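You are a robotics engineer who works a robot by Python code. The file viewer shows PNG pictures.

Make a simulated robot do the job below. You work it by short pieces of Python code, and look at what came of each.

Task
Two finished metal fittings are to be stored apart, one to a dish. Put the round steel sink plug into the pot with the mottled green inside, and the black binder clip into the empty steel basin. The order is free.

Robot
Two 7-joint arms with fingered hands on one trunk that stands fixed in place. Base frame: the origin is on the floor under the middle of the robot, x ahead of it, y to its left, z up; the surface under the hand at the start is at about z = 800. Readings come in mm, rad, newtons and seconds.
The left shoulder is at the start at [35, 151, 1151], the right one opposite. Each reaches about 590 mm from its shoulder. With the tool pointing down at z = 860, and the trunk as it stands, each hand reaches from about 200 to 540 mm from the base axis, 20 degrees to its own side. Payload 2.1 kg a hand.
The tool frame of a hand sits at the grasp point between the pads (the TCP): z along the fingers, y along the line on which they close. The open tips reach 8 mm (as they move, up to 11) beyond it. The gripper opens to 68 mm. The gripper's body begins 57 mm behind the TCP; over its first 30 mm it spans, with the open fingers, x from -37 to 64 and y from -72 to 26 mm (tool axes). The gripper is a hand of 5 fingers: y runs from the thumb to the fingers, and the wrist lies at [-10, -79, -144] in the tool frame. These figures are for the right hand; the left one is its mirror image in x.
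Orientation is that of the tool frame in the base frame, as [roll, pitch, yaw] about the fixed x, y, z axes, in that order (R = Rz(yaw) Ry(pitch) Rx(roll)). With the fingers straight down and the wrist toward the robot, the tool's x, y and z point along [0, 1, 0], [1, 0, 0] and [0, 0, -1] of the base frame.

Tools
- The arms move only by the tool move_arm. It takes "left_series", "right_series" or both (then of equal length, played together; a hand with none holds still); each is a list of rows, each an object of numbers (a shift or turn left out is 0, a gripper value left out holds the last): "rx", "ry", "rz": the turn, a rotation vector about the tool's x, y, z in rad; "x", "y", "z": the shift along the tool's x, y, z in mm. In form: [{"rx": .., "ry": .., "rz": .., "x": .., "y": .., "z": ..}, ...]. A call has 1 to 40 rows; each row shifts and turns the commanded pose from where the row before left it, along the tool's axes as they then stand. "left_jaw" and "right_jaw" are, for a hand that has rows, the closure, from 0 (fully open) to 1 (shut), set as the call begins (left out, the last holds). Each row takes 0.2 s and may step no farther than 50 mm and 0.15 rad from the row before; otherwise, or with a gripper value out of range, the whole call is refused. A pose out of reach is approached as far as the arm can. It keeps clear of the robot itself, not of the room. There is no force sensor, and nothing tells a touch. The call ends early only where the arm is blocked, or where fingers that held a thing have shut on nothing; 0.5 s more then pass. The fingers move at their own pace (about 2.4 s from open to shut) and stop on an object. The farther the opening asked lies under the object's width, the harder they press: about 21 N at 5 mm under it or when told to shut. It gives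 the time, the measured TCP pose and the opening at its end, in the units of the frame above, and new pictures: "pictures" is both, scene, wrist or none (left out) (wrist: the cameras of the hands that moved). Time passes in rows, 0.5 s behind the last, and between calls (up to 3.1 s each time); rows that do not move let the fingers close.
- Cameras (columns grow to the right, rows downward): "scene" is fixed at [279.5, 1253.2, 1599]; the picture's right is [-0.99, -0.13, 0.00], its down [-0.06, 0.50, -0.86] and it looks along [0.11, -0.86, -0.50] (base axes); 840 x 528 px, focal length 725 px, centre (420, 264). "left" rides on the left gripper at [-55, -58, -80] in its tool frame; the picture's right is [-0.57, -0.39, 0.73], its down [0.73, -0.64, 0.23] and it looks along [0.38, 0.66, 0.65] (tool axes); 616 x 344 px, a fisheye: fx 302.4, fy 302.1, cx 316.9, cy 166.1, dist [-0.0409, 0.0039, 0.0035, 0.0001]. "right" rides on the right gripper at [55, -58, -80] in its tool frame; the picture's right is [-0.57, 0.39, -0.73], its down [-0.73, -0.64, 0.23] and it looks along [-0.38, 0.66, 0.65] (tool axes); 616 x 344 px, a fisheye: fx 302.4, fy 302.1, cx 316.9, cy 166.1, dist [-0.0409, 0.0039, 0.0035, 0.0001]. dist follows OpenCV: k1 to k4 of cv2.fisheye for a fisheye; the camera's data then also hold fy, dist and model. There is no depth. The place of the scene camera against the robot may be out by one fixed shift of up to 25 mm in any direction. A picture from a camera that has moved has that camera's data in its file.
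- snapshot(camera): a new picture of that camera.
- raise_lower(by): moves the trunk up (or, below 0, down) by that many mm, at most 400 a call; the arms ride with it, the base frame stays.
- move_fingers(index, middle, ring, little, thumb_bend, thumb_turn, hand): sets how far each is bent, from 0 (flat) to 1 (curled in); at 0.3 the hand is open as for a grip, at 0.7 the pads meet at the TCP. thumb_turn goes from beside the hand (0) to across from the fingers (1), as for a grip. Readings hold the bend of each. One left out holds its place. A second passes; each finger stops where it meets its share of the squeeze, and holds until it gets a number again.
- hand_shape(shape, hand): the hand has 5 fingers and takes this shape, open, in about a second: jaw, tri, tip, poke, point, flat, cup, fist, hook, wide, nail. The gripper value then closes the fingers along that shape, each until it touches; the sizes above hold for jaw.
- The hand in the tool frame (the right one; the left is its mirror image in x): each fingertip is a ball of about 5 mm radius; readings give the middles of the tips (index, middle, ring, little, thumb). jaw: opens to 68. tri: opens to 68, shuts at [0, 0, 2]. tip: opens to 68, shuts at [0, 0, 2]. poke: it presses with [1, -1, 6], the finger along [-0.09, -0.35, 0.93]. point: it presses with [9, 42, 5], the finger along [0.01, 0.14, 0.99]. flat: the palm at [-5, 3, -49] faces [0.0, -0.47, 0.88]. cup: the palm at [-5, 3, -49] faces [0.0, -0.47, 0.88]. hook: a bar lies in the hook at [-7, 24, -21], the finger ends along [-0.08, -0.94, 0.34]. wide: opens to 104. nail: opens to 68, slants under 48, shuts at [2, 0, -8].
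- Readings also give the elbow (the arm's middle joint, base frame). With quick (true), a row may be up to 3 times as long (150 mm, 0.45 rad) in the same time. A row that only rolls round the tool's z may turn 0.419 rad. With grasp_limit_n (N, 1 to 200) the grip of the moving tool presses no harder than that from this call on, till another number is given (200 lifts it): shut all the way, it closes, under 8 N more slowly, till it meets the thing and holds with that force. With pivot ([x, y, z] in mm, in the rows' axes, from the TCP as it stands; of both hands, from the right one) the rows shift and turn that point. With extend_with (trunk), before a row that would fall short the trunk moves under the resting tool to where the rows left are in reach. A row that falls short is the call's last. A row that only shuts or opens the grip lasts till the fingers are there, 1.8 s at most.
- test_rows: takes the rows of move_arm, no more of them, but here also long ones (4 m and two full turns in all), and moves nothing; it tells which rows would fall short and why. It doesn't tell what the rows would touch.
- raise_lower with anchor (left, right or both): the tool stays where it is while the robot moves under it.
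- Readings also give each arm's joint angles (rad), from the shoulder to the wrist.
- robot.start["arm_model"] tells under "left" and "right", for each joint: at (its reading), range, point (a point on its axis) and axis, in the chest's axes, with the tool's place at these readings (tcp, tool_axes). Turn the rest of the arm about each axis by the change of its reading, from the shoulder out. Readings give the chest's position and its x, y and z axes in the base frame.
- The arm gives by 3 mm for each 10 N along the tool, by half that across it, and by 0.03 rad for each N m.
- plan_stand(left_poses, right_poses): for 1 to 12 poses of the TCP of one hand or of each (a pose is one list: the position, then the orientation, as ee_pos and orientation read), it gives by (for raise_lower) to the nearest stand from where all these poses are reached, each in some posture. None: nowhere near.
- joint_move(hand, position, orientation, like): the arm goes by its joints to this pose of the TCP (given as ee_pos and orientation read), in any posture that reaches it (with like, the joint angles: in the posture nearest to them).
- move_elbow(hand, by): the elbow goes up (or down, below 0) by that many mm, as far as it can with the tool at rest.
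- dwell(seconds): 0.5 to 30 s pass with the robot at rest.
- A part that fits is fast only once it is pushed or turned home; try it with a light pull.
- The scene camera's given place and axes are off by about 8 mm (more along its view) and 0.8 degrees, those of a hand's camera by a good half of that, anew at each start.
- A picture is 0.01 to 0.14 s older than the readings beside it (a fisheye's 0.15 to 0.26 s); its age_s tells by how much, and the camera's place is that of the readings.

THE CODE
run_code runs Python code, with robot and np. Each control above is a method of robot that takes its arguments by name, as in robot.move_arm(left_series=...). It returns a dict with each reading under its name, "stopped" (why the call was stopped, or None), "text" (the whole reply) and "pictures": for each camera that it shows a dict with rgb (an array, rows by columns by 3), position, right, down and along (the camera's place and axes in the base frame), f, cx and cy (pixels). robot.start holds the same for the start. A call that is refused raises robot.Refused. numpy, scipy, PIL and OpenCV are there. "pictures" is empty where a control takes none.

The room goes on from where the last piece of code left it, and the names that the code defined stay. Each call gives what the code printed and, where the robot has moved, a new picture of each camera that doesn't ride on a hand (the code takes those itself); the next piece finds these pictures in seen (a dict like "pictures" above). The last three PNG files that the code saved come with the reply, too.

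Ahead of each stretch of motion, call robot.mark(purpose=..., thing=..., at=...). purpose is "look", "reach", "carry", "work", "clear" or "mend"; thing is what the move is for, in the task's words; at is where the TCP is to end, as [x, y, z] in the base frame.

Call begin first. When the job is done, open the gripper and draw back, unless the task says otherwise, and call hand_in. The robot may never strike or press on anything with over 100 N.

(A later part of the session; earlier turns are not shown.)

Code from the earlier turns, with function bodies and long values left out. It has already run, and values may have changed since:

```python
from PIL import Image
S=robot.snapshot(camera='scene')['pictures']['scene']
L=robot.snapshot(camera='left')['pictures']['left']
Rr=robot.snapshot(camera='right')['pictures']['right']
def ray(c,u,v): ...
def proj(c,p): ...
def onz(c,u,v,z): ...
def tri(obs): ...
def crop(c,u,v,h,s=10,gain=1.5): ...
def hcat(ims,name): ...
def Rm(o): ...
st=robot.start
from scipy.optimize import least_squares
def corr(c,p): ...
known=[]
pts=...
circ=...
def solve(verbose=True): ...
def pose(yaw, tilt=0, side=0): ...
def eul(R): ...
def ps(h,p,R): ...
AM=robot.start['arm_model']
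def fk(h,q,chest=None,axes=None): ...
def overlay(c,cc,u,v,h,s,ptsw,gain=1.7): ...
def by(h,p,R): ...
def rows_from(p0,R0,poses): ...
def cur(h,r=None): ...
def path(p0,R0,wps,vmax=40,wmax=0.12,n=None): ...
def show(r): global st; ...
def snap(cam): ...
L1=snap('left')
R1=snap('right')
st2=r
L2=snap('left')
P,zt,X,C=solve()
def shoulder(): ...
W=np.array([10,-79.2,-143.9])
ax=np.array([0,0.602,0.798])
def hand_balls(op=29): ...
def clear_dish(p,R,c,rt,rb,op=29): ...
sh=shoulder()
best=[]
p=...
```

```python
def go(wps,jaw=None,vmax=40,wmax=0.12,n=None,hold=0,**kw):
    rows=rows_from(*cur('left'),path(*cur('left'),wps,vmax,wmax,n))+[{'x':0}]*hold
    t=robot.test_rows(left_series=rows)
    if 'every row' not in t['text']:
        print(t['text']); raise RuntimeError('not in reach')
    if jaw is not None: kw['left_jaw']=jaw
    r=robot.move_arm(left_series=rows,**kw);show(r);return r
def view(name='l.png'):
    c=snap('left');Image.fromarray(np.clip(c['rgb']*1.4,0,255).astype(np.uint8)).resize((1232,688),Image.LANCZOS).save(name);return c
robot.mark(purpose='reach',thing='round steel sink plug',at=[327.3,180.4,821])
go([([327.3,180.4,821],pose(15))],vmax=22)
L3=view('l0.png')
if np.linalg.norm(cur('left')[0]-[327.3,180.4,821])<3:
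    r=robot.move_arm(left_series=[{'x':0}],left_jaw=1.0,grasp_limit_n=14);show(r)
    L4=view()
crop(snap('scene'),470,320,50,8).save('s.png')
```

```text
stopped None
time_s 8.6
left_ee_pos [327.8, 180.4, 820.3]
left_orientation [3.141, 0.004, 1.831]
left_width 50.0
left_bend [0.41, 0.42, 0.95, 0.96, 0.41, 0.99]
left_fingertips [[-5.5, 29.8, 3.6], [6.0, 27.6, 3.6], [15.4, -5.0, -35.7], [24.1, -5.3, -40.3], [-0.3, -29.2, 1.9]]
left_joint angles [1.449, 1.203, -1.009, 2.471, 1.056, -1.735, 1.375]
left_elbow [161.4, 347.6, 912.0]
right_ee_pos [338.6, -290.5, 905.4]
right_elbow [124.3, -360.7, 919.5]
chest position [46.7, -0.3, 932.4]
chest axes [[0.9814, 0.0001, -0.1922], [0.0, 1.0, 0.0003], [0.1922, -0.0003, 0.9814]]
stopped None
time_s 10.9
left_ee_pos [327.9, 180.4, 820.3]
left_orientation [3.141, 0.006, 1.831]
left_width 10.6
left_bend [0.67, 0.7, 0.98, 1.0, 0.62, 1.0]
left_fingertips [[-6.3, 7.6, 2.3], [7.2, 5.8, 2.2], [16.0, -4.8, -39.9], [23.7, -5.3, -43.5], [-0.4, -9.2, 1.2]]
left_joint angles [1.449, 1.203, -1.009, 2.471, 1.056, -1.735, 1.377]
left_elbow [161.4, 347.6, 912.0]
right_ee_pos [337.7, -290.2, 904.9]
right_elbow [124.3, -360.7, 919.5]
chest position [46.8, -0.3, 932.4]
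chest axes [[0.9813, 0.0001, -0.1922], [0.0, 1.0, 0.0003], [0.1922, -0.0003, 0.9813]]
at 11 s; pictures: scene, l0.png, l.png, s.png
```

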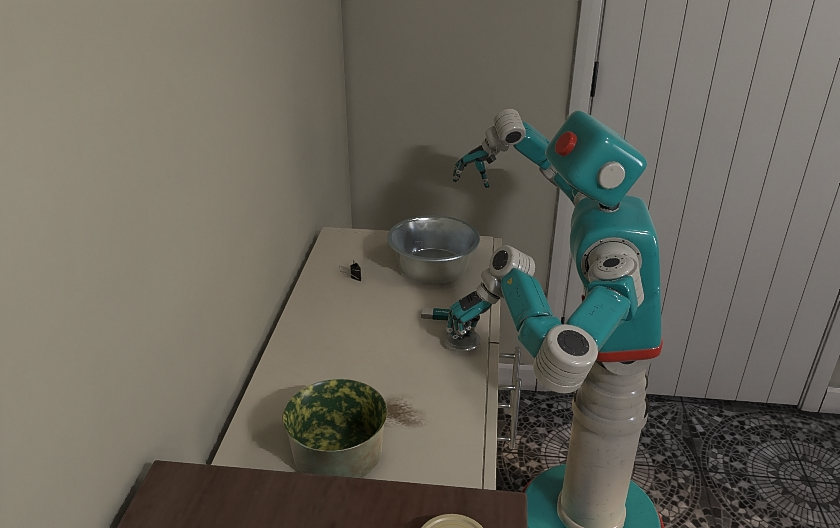

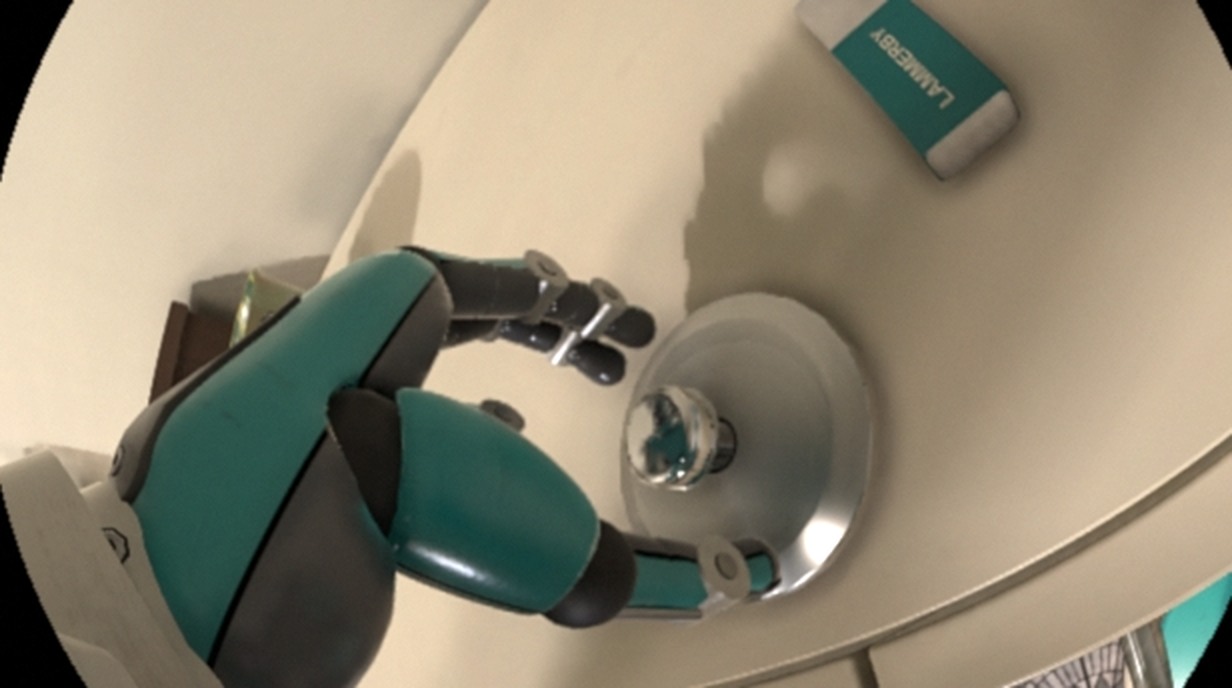

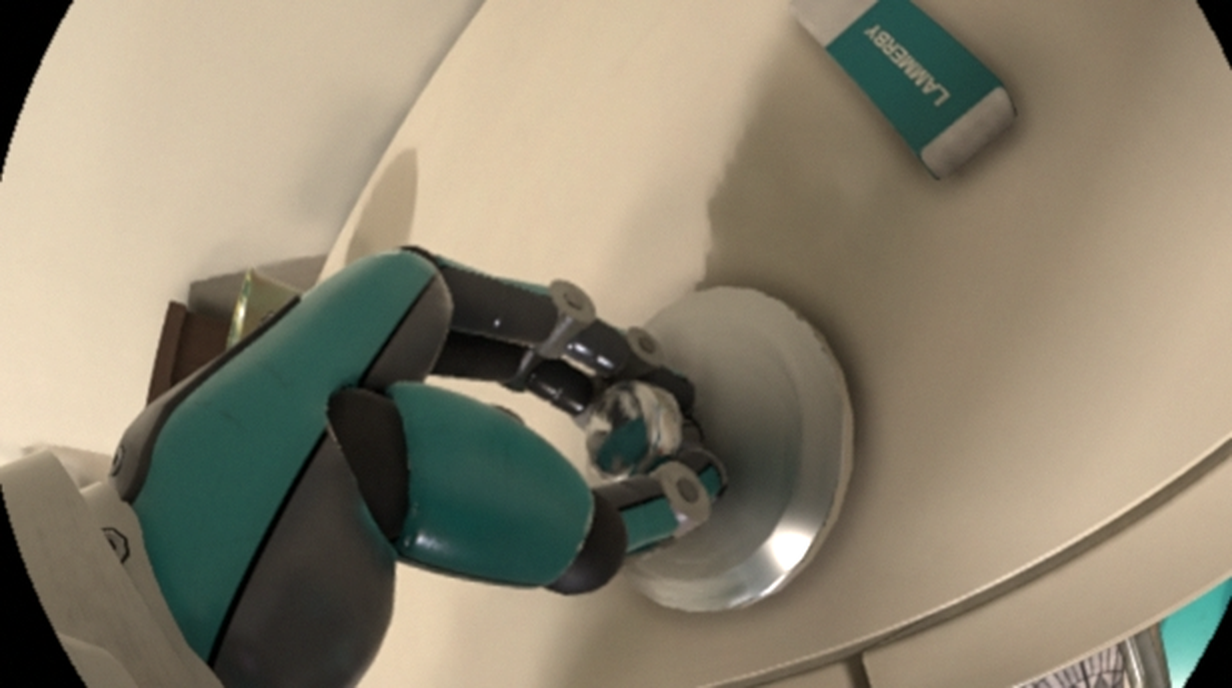

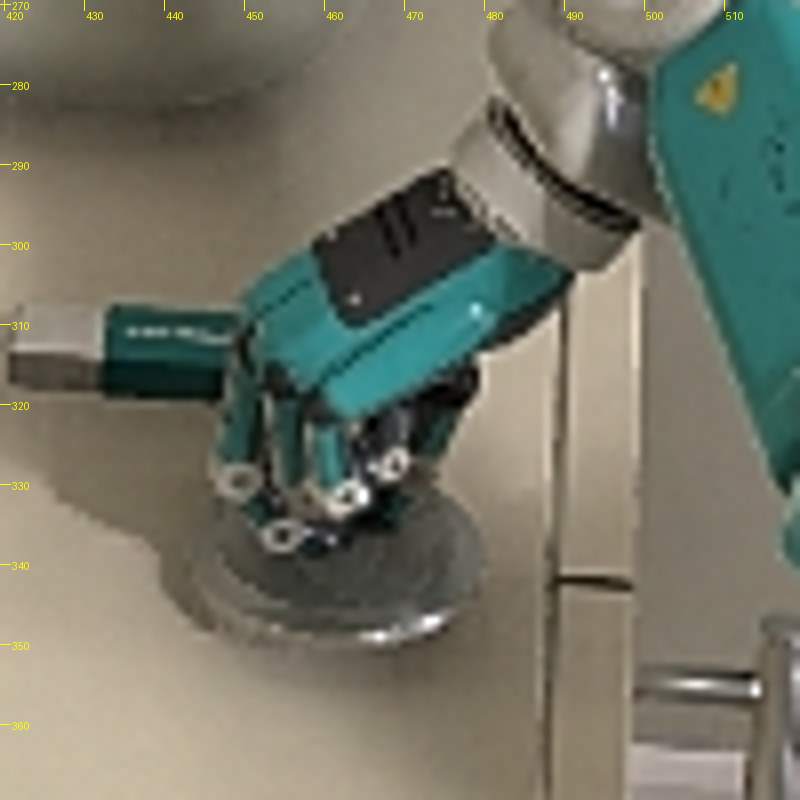

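```python
robot.mark(purpose='carry',thing='round steel sink plug',at=[487,462,834])
go([([340,200,868],pose(17,3)),([400,320,928],pose(28,11)),([460,420,932],pose(36,14)),([486,461,900],pose(38,15))],vmax=38)
L5=view();S5=snap('scene')
crop(S5,365,385,75,7).save('s.png')
print(np.linalg.norm(cur('left')[0]+cur('left')[1]@W-shoulder()))
```

```text
stopped None
time_s 14.2
left_ee_pos [486.6, 461.9, 901.7]
left_orientation [2.88, -0.008, 2.235]
left_width 8.0
left_bend [0.68, 0.71, 1.0, 1.0, 0.63, 1.0]
left_fingertips [[-6.2, 6.8, 1.5], [4.9, 2.7, 1.0], [16.6, -3.8, -43.0], [24.2, -4.2, -47.1], [-2.8, -8.9, 1.2]]
left_joint angles [1.841, 0.838, -0.88, 0.525, 0.702, -1.082, 0.241]
left_elbow [221.3, 302.8, 958.6]
right_ee_pos [337.8, -289.7, 905.1]
right_elbow [123.6, -361.2, 920.7]
chest position [48.1, -0.6, 932.1]
chest axes [[0.9812, -0.0001, -0.1929], [0.0, 1.0, -0.0002], [0.1929, 0.0002, 0.9812]]
423.20763868516707
at 14 s; pictures: scene, l.png, s.png
```

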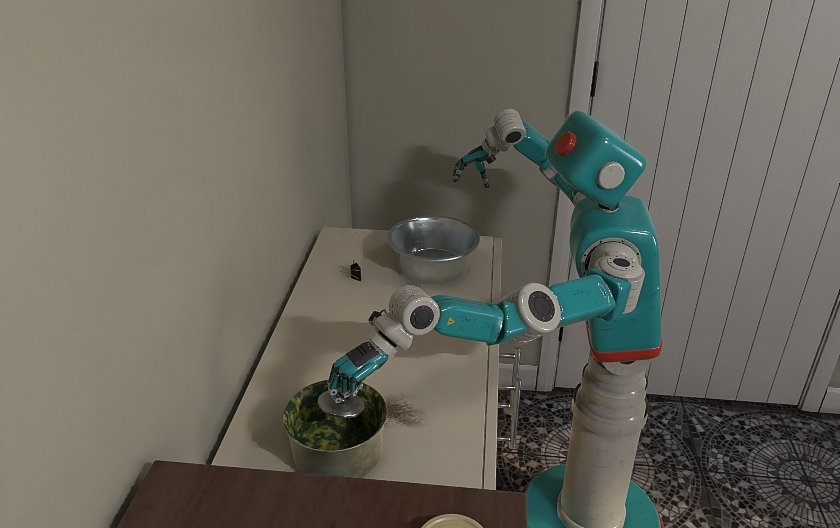

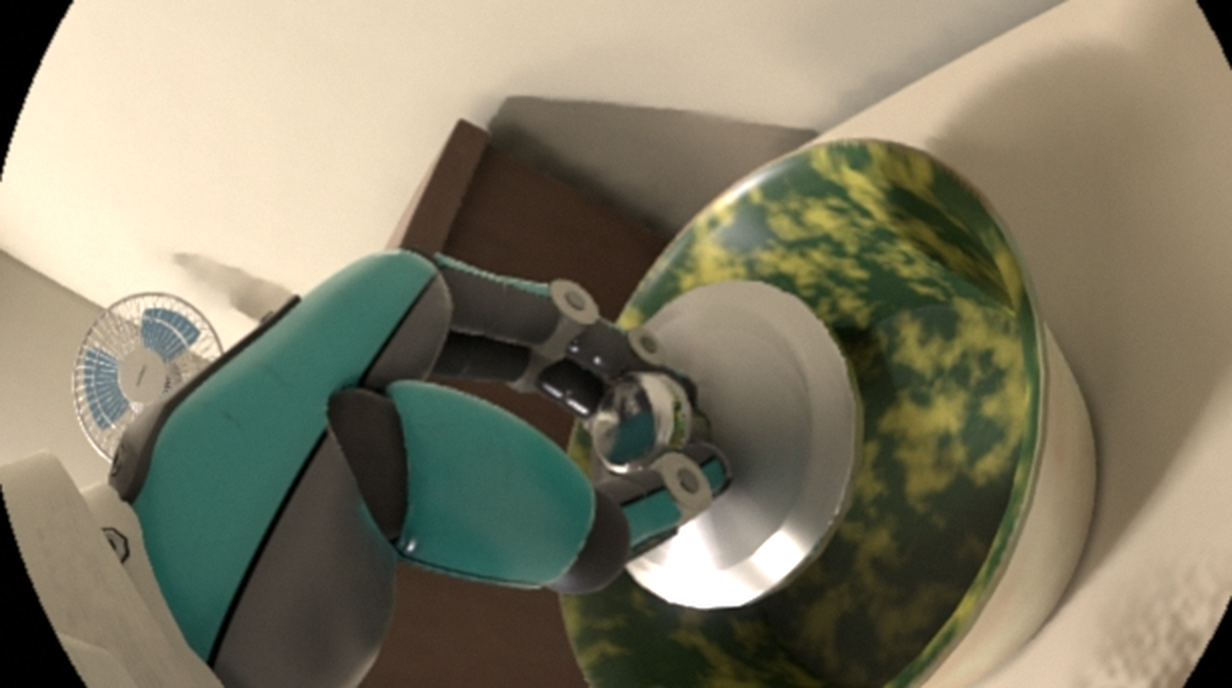

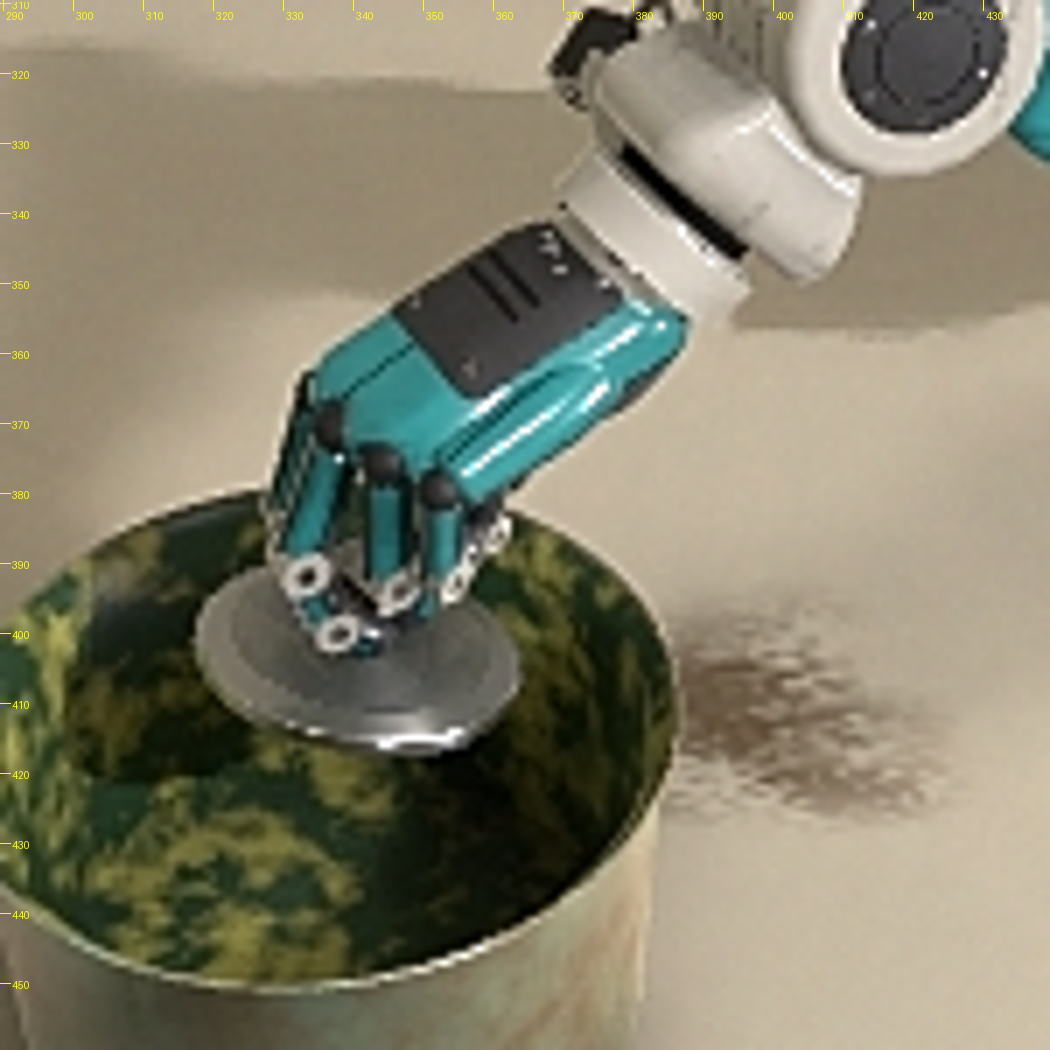

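```python
circ['pot'][1].extend([(L5,u/2-.25,v/2-.25) for u,v in [(860,138),(745,175),(660,256),(960,177),(1022,262),(1046,370),(1030,505),(985,602),(915,684),(560,600),(588,686)]])
circ['potb'][1].extend([(L5,u/2-.25,v/2-.25) for u,v in [(1098,470),(1080,567),(1035,637)]])
P,zt,X,C=solve()
Sc=corr(S,P['S']);L5c=corr(L5,P['L']);p,R=cur('left')
obs=[(L5c,u/2-.25,v/2-.25) for u,v in [(740,281),(820,322),(862,430),(825,545),(715,609),(635,580),(660,310)]]+[(Sc,*q) for q in [(317.3,400),(364,406),(347,417.3),(327,412),(323,392)]]
def res(x):
    n=np.array([x[3],x[4],1]);n/=np.linalg.norm(n);out=[]
    for c,u,v in obs:
        o,d=ray(c,u,v);q=o+d*((x[:3]-o)@n)/(d@n);out.append(np.linalg.norm(q-x[:3])-34.1)
    return out
s=least_squares(res,[*(p+R@[0,0,13]),-.2,-.15]);n=np.array([*s.x[3:],1]);n/=np.linalg.norm(n)
print('disc',s.x,R.T@(s.x[:3]-p),'tilt',np.degrees(np.arccos(n[2])),s.cost)
for tp,yw,tl in (([487,461,834],38,14),([486,459,832],38,13),([485,458,832],38,12),([484,457,830],38,11)):
    print(tp,tl,np.linalg.norm(tp+pose(yw,tl)@W-shoulder()).round(1),clear_dish(np.array(tp),pose(yw,tl),C['pot'],74.5,63,20))
```

```text
cost 47.45194665361721 n 228 table 796.9206188984709 1.3468124756078108
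S [-7.14450e+00 -2.26742e+01  2.06330e+00 -2.18000e-02  1.71000e-02
  1.08000e-02]
L [-1.7081e+00  1.4737e+00 -1.4675e+00 -4.0000e-04  6.0000e-04  6.1000e-03]
R [-3.2495e+00 -1.8310e-01  3.3574e+00  5.0000e-03  2.2000e-03  1.8000e-03]
erA [409.6  92.1 809.2] [1.  0.7 1.4]
erB [409.  113.4 810. ] [1.  0.7 1.4]
erC [349.2 113.1 811.5] [0.8 0.6 1.7]
erD [349.4  92.2 810.6] [0.9 0.7 1.7]
knob [327.3 180.4 820.7] [0.7 0.8 1.4]
seam [277.8 170.5 796.7] [0.7 0.7 1.3]
apexb [550.3  -4.8 797.2] [1.3 1.2 1.4]
corner [ 682.2 -226.9  796.8] [2.1 1.8 1.5]
apext [548.   -3.8 830.1] [1.5 1.4 1.7]
bkL [570.7 -13.4 831.2] [1.4 1.2 1.6]
bkR [559.9 -25.1 831.1] [1.4 1.2 1.6]
pot [497.7 472.5 881.3  75.7] [0.5 1.  0.7 0.4]
basin [404.6 -76.5 872.7  97. ] [1.1 1.2 1.8 0.6]
basinb [405.  -77.7 800.9  70.6] [1.5 1.5 2.4 0.8]
disc [328.  180.8 801.3  34. ] [0.6 0.7 1.1 0.3]
potb [497.9 473.1 806.6  68.2] [1.  1.1 1.9 1.2]
disc [ 4.89271828e+02  4.63679235e+02  8.92400166e+02 -2.20513887e-01
 -1.91657588e-01] [-0.32040739  0.68717866  9.80899438] tilt 16.28639025205923 1.2672664008013041
[487, 461, 834] 14 415.9 (np.float64(3.418913430597094), array([ 22., -34., -72.]))
[486, 459, 832] 13 416.0 (np.float64(2.135119195518575), array([ 22., -34., -72.]))
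[485, 458, 832] 12 416.9 (np.float64(2.84934523900996), array([ 22., -34., -72.]))
[484, 457, 830] 11 417.7 (np.float64(1.6694879864175292), array([ 22., -34., -72.]))
at 14 s; pictures: none, as the robot has not moved
```

```python
robot.mark(purpose='carry',thing='round steel sink plug',at=[486,458,832])
go([([486,458,832],pose(38,12))],vmax=18)
L6=view();S6=snap('scene')
crop(S6,355,415,75,7).save('s.png')
```

```text
stopped None
time_s 16.6
left_ee_pos [484.0, 454.9, 830.7]
left_orientation [2.933, 0.003, 2.236]
left_width 7.7
left_bend [0.68, 0.71, 1.0, 1.0, 0.62, 1.0]
left_fingertips [[-6.9, 7.9, 2.5], [4.9, 2.7, 1.0], [16.6, -3.8, -43.0], [24.2, -4.2, -47.1], [-1.0, -8.6, 0.4]]
left_joint angles [1.56, 0.927, -0.84, 0.723, 0.75, -1.031, 0.391]
left_elbow [205.6, 314.3, 916.6]
right_ee_pos [337.6, -290.0, 906.0]
right_elbow [123.8, -362.1, 923.8]
chest position [48.1, -0.5, 932.1]
chest axes [[0.9812, -0.0001, -0.1928], [0.0, 1.0, -0.0003], [0.1928, 0.0003, 0.9812]]
at 17 s; pictures: scene, l.png, s.png
```

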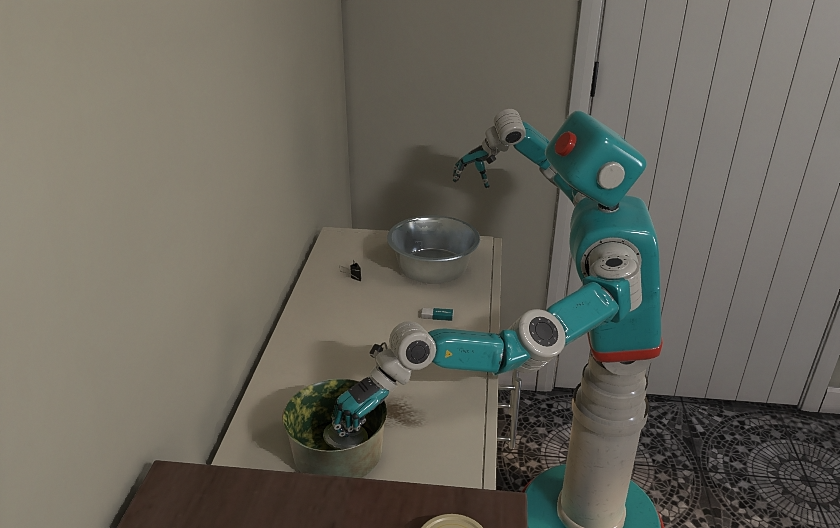

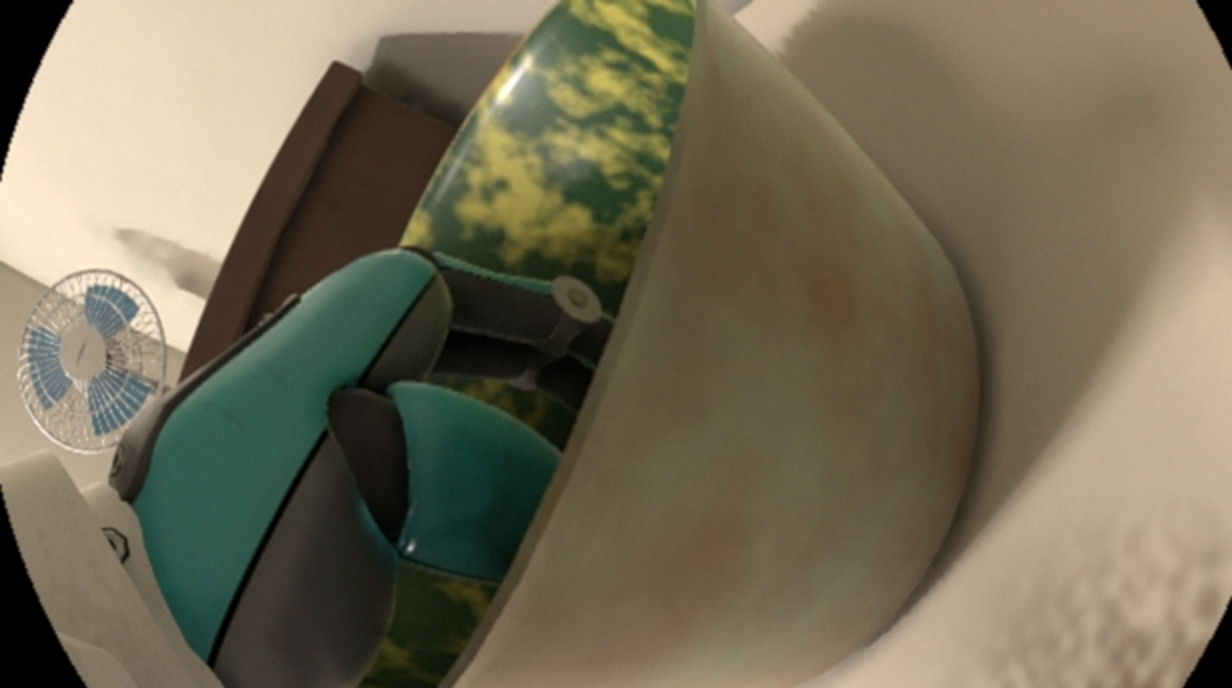

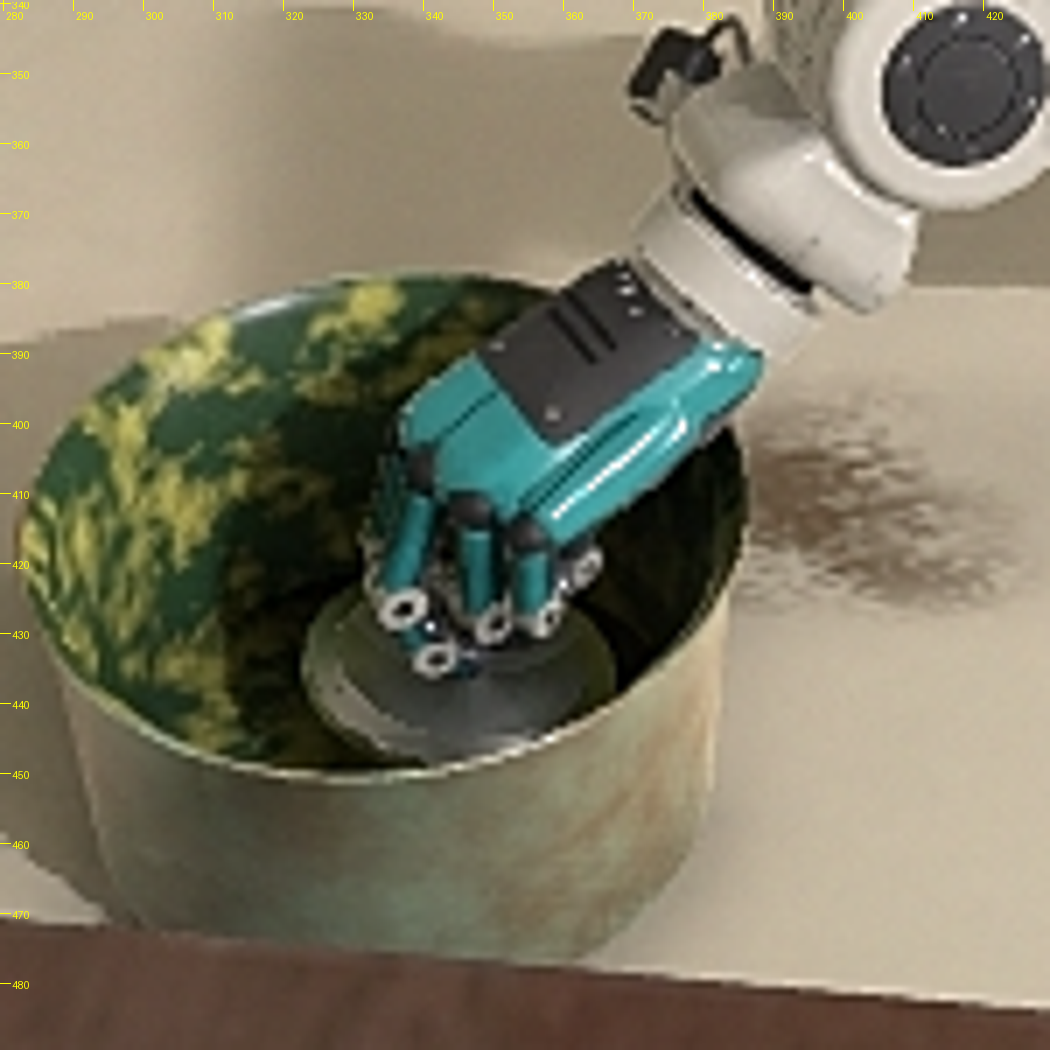

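```python
robot.mark(purpose='clear',thing='round steel sink plug',at=[474,444,918])
r=robot.move_arm(left_series=[{'x':0}],left_jaw=0.35);show(r)
S7=snap('scene')
go([([484,455,880],pose(38,13)),([474,444,918],pose(38,13))],vmax=30)
L7=view();S8=snap('scene')
hcat([crop(S7,345,420,65,5),crop(S8,345,420,65,5)],'s.png')
for yaw in (40,43,46.5):
  for tilt in (0,4,8,12):
    for side in range(0,50):
        R=pose(yaw,tilt,-side);p=np.array([557.5,-12,818])
        if np.linalg.norm(p+R@W-shoulder())<419:
            print(yaw,tilt,side,(p+R@W).round(0),R[:,2].round(2),'basin',clear_dish(p,R,C['basin'],95,72,27),'low',min(((p+R@q)[2]-rad).round(1) for q,rad in hand_balls(27)));break
```

```text
stopped None
time_s 18.1
left_ee_pos [484.0, 455.0, 831.0]
left_orientation [2.933, 0.003, 2.236]
left_width 43.0
left_bend [0.44, 0.44, 0.95, 0.98, 0.45, 0.99]
left_fingertips [[-5.4, 27.4, 1.1], [5.4, 26.7, 2.0], [17.7, -5.3, -36.5], [23.8, -5.4, -42.5], [0.2, -26.2, 2.2]]
left_joint angles [1.562, 0.927, -0.84, 0.723, 0.75, -1.031, 0.391]
left_elbow [205.6, 314.3, 916.6]
right_ee_pos [337.6, -290.1, 905.9]
right_elbow [126.0, -361.3, 921.5]
chest position [48.0, -0.6, 932.1]
chest axes [[0.9812, 0.0, -0.1928], [0.0, 1.0, -0.0002], [0.1928, 0.0002, 0.9812]]
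stopped None
time_s 19.8
left_ee_pos [474.0, 445.8, 919.8]
left_orientation [2.917, 0.003, 2.237]
left_width 43.0
left_bend [0.45, 0.44, 0.95, 0.97, 0.45, 0.99]
left_fingertips [[-6.4, 25.9, 2.0], [5.4, 26.7, 2.0], [17.7, -5.3, -36.5], [24.4, -5.2, -40.8], [0.2, -26.2, 2.2]]
left_joint angles [1.868, 0.927, -0.967, 0.747, 0.771, -1.246, 0.351]
left_elbow [207.6, 312.3, 958.7]
right_ee_pos [337.6, -290.1, 905.9]
right_elbow [122.2, -362.3, 921.6]
chest position [46.8, -0.1, 930.8]
chest axes [[0.9811, 0.0, -0.1933], [0.0, 1.0, -0.0002], [0.1933, 0.0002, 0.9811]]
40 0 27 [449.  -6. 942.] [ 0.29 -0.35 -0.89] basin (np.float64(12.287326650398661), array([ 17., -51., -85.])) low 806.6
40 4 25 [445. -15. 938.] [ 0.32 -0.28 -0.9 ] basin (np.float64(7.750458146319161), array([ 17., -51., -85.])) low 808.3
40 8 23 [442. -24. 934.] [ 0.35 -0.22 -0.91] basin (np.float64(3.0941794718459423), array([ 10., -48., -77.])) low 806.4
40 12 21 [438. -33. 929.] [ 0.38 -0.15 -0.91] basin (np.float64(-1.8249842795636466), array([ 10., -48., -77.])) low 804.6
43 0 28 [447. -10. 940.] [ 0.32 -0.34 -0.88] basin (np.float64(9.65236074235311), array([ 17., -51., -85.])) low 806.5
43 4 26 [444. -19. 937.] [ 0.34 -0.28 -0.9 ] basin (np.float64(5.590094525018147), array([ 17., -51., -85.])) low 808.3
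43 8 25 [440. -26. 932.] [ 0.38 -0.22 -0.9 ] basin (np.float64(0.7831360301884436), array([ 10., -48., -77.])) low 806.4
43 12 23 [437. -35. 927.] [ 0.41 -0.16 -0.9 ] basin (np.float64(-3.8758627094914067), array([ 10., -48., -77.])) low 804.6
46.5 0 29 [446. -15. 939.] [ 0.35 -0.33 -0.87] basin (np.float64(6.947545287667733), array([ 17., -46., -79.])) low 806.5
46.5 4 28 [442. -23. 935.] [ 0.38 -0.28 -0.88] basin (np.float64(2.3095201011957887), array([ 17., -46., -79.])) low 808.4
46.5 8 27 [438. -30. 929.] [ 0.41 -0.22 -0.88] basin (np.float64(-2.1331392731109413), array([ 17., -46., -79.])) low 806.5
46.5 12 25 [435. -39. 925.] [ 0.44 -0.15 -0.89] basin (np.float64(-5.91493484825141), array([ 10., -48., -77.])) low 804.6
at 20 s; pictures: scene, l.png, s.png
```

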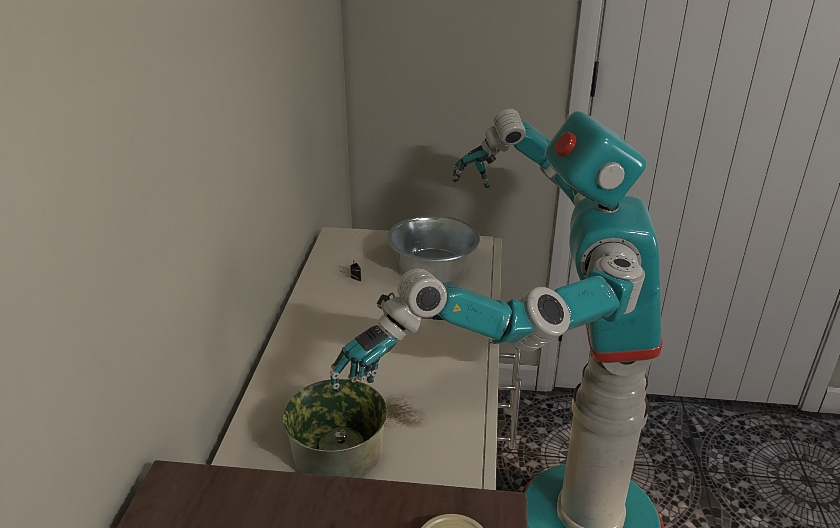

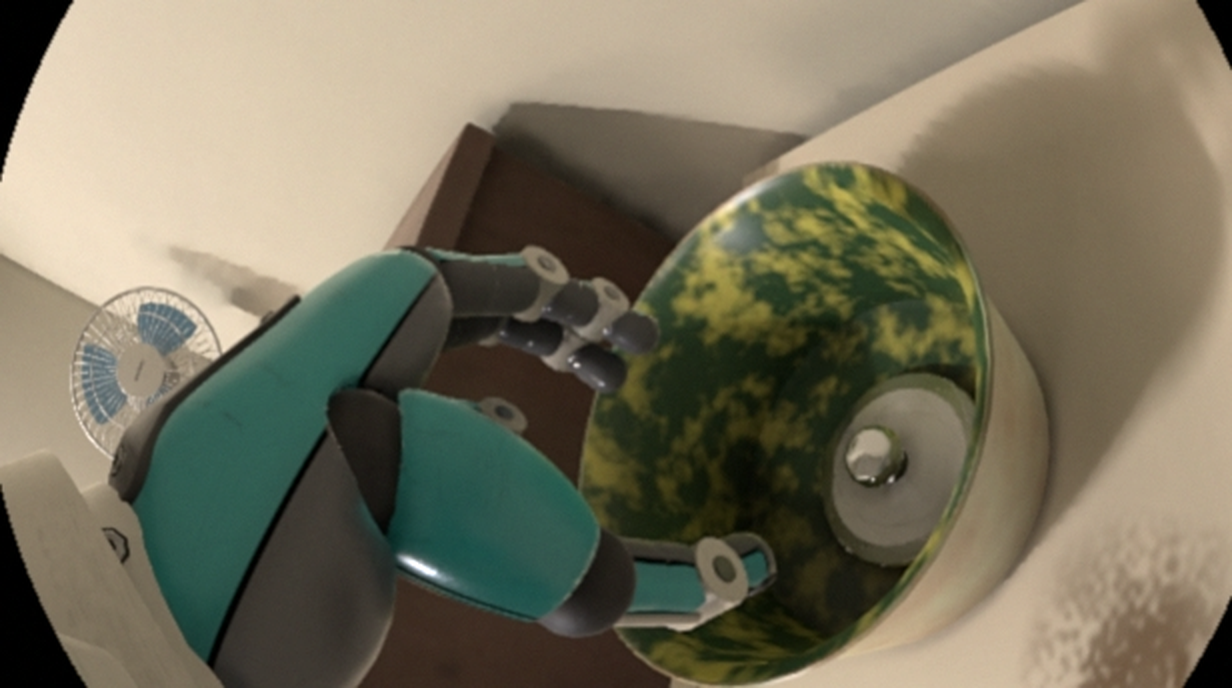

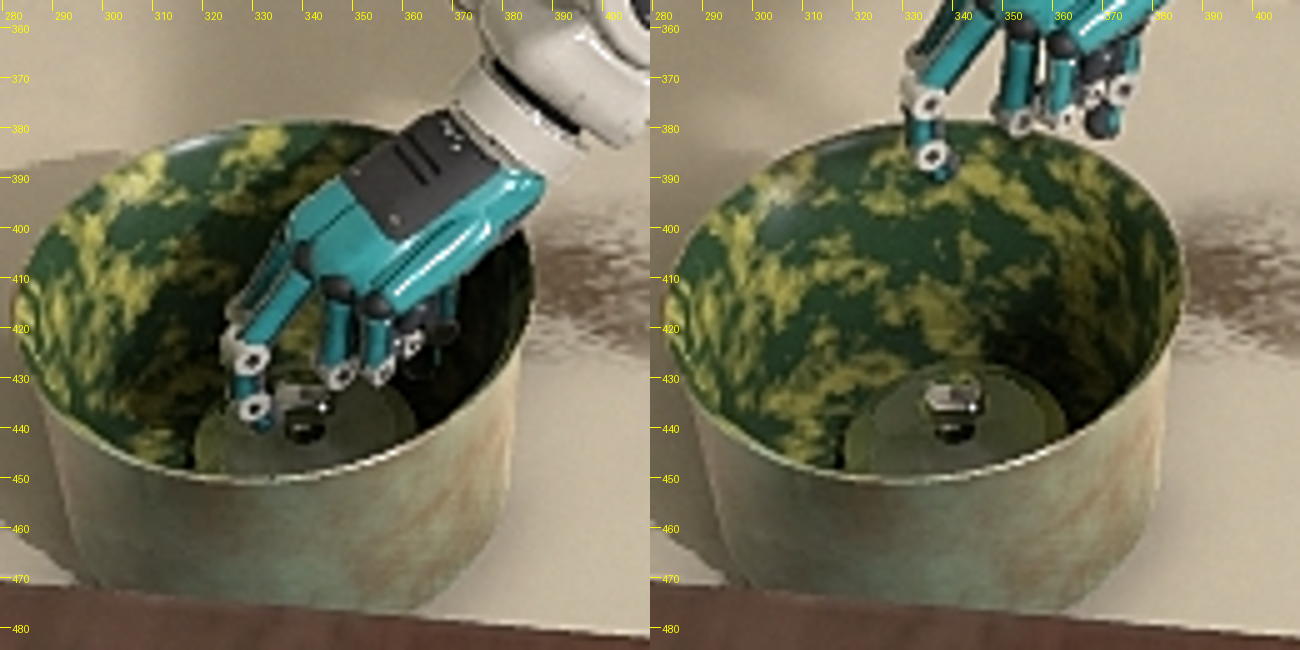

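```python
Rg=pose(42,0,-28)
robot.mark(purpose='reach',thing='black binder clip',at=[557.5,-12,818])
go([([500,300,920],pose(39,9,-9)),([535,80,902],pose(41,2,-24)),([549,-3,862],Rg)],vmax=45)
L8=view();S9=snap('scene')
crop(S9,410,235,85,6).save('s.png')
```

```text
stopped None
time_s 23.5
left_ee_pos [548.2, -4.3, 858.6]
left_orientation [3.134, 0.488, 2.291]
left_width 43.0
left_bend [0.45, 0.44, 0.95, 0.97, 0.45, 0.99]
left_fingertips [[-6.4, 25.9, 2.0], [5.4, 26.7, 2.0], [17.7, -5.3, -36.5], [24.4, -5.2, -40.8], [0.2, -26.2, 2.2]]
left_joint angles [1.707, -0.017, -1.096, 0.857, 0.562, -1.403, 1.642]
left_elbow [281.1, 123.5, 927.5]
right_ee_pos [338.2, -290.2, 905.8]
right_elbow [127.1, -359.3, 921.5]
chest position [47.5, -1.7, 932.7]
chest axes [[0.9812, 0.0003, -0.1932], [0.0, 1.0, 0.0018], [0.1932, -0.0017, 0.9812]]
at 24 s; pictures: scene, l.png, s.png
```

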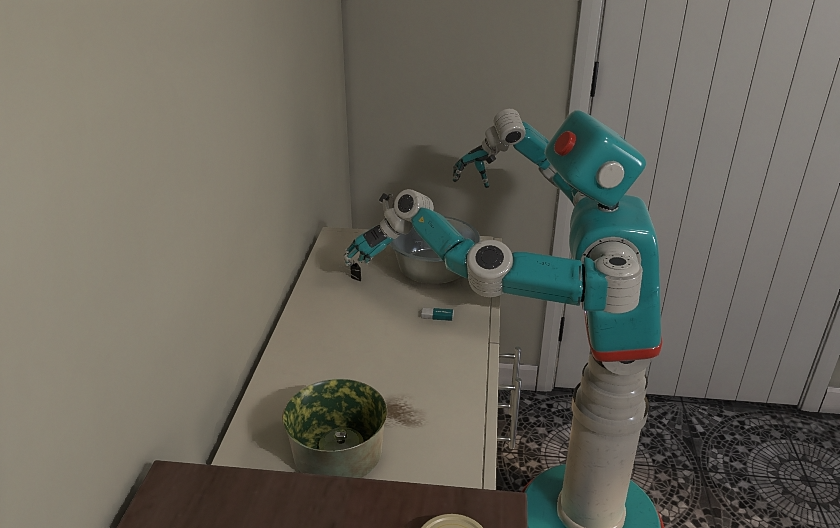

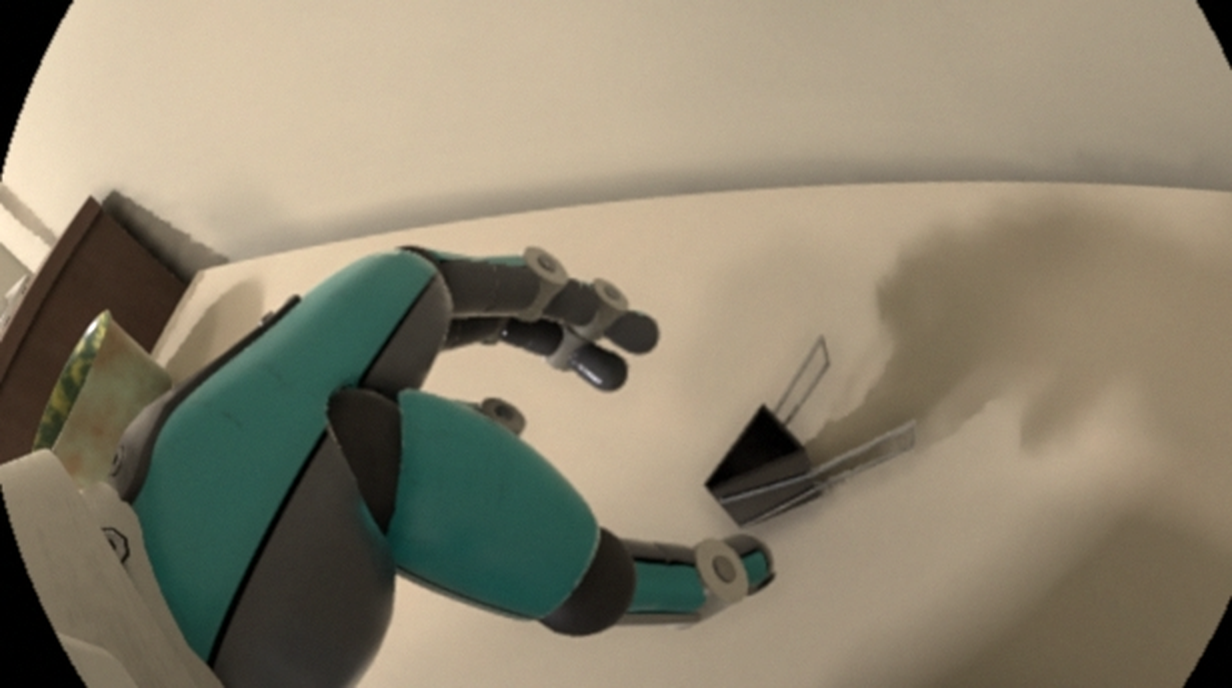

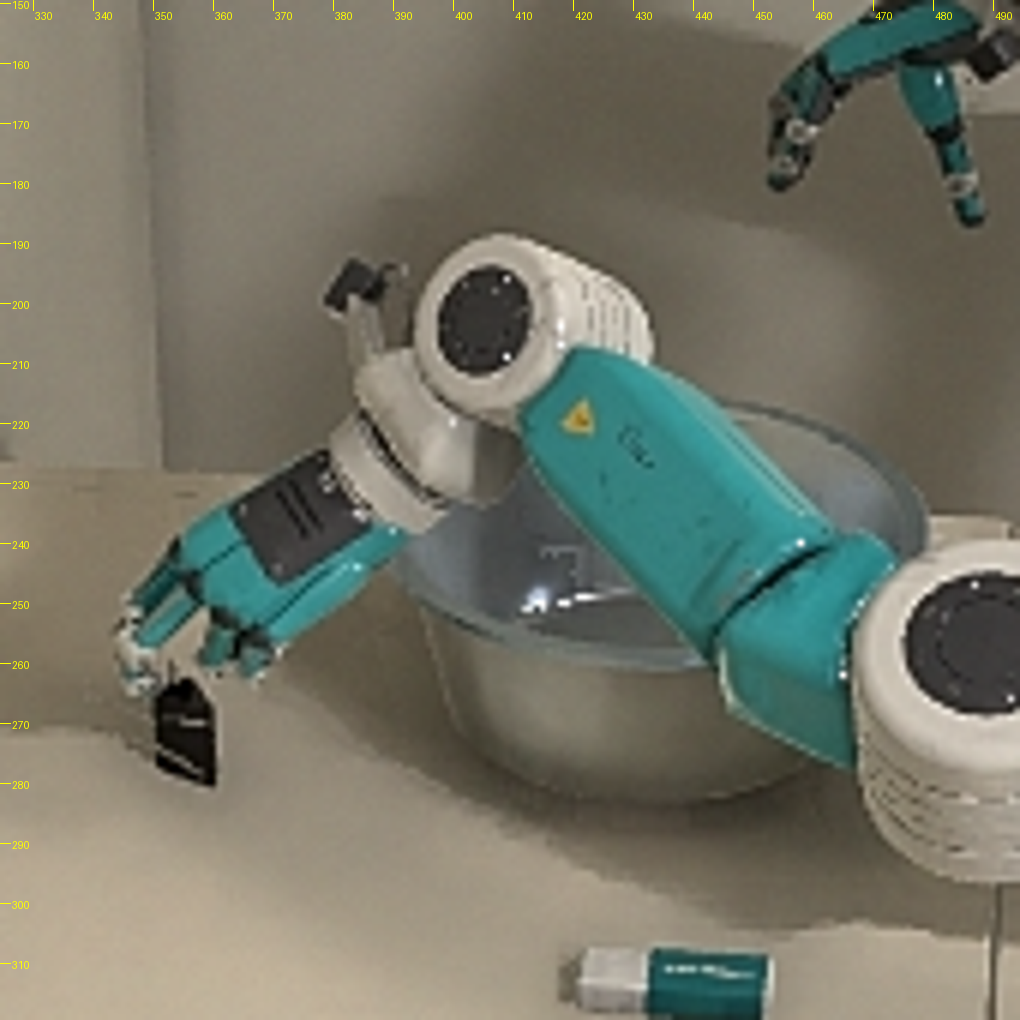

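```python
h_=lambda u,v:(u/2-.25,v/2-.25)
pts['apext'].append((L8,*h_(705,486)));pts['apexb'].append((L8,*h_(741,527)))
pts['bkL'].append((L8,*h_(764,403)));pts['bkR'].append((L8,*h_(805,447)))
P,zt,X,C=solve(False)
L8c=corr(L8,P['L'])
for n in ('apext','apexb','bkL','bkR'):print(n,X[n].round(1),onz(L8c,*pts[n][-1][1:],X[n][2]).round(1))
print(zt,C['basin'])
print([onz(L8c,*h_(*q),820).round(0) for q in [(822,337),(913,421)]])
bc=(X['bkL']+X['bkR'])/2;ap=X['apext'];u=(bc-ap)[:2];print(np.linalg.norm(u),np.degrees(np.arctan2(u[1],u[0])),np.linalg.norm(X['bkL']-X['bkR']))
u/=np.linalg.norm(u);print(bc[:2]-10.5*u)
crop(L8,405,220,60,7).save('c.png')
```

```text
apext [548.7  -4.5 829.7] [548.9  -4.5 829.7]
apexb [548.7  -5.5 797.6] [548.2  -5.6 797.6]
bkL [570.7 -14.5 830.5] [570.7 -14.6 830.5]
bkR [560.1 -26.2 830.4] [560.2 -26.2 830.4]
797.1954337533907 [404.01043747 -76.88267536 872.83216846  97.04076163]
[array([596., -24., 820.]), array([573., -50., 820.])]
23.0092601719551 -43.46255048915319 15.73508962056654
[557.77823768 -13.13993275]
at 24 s; pictures: c.png
```

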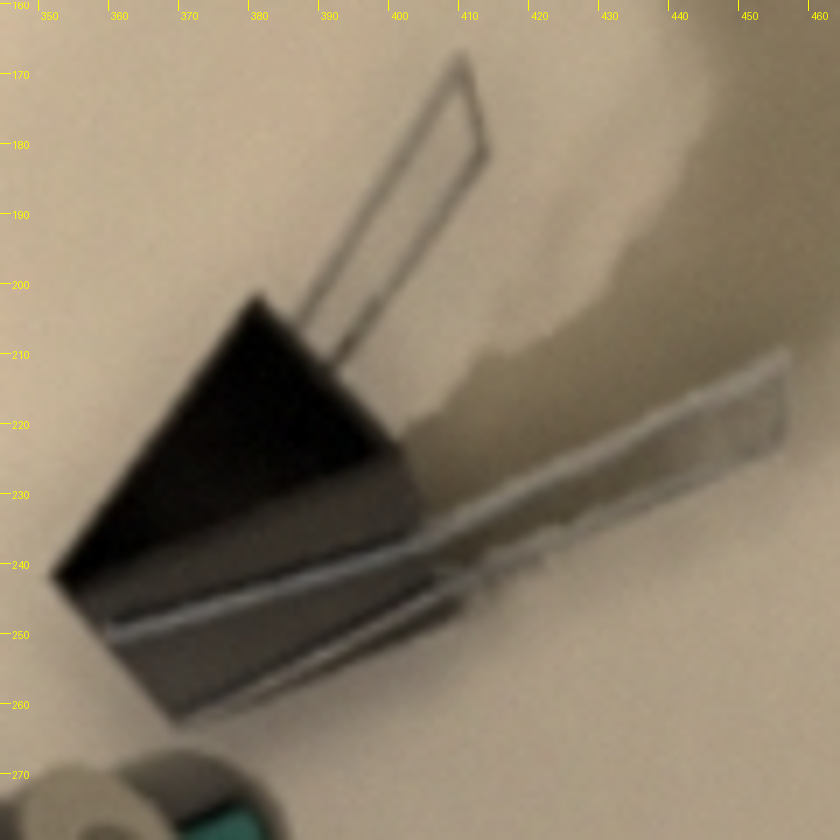

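```python
tg=np.array([558.3,-13.8,817.5])
robot.mark(purpose='reach',thing='black binder clip',at=list(tg))
go([(tg,pose(43,0,-28))],vmax=16)
L9=view('l0.png')
if np.linalg.norm(cur('left')[0]-tg)<3.5:
    r=robot.move_arm(left_series=[{'x':0}],left_jaw=1.0,grasp_limit_n=8);show(r)
    L10=view()
crop(snap('scene'),400,250,70,7).save('s.png')
```

```text
stopped None
time_s 25.2
left_ee_pos [559.9, -12.7, 818.2]
left_orientation [3.14, 0.487, 2.324]
left_width 43.0
left_bend [0.45, 0.44, 0.95, 0.97, 0.45, 0.99]
left_fingertips [[-6.4, 25.9, 2.0], [5.4, 26.7, 2.0], [17.7, -5.3, -36.5], [24.4, -5.2, -40.8], [0.2, -26.2, 2.2]]
left_joint angles [1.709, -0.106, -1.295, 0.637, 0.665, -1.222, 1.719]
left_elbow [277.3, 103.0, 925.8]
right_ee_pos [338.2, -290.3, 905.8]
right_elbow [127.1, -359.3, 921.5]
chest position [47.5, -1.8, 932.5]
chest axes [[0.9811, 0.0004, -0.1933], [0.0, 1.0, 0.002], [0.1933, -0.0019, 0.9811]]
stopped None
time_s 27.5
left_ee_pos [557.8, -14.4, 817.8]
left_orientation [3.14, 0.487, 2.324]
left_width 3.7
left_bend [0.68, 0.7, 0.97, 0.99, 0.66, 1.0]
left_fingertips [[-6.7, 6.0, 3.5], [5.7, 3.4, 3.2], [16.6, -4.8, -39.1], [24.1, -5.0, -44.3], [-0.5, -9.2, 2.6]]
left_joint angles [1.707, -0.099, -1.295, 0.656, 0.663, -1.232, 1.726]
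left_elbow [280.6, 104.2, 924.6]
right_ee_pos [338.2, -290.4, 905.8]
right_elbow [127.1, -359.3, 921.5]
chest position [47.5, -1.8, 932.5]
chest axes [[0.9811, 0.0004, -0.1934], [0.0, 1.0, 0.002], [0.1934, -0.0019, 0.9811]]
at 28 s; pictures: scene, l0.png, l.png, s.png
```

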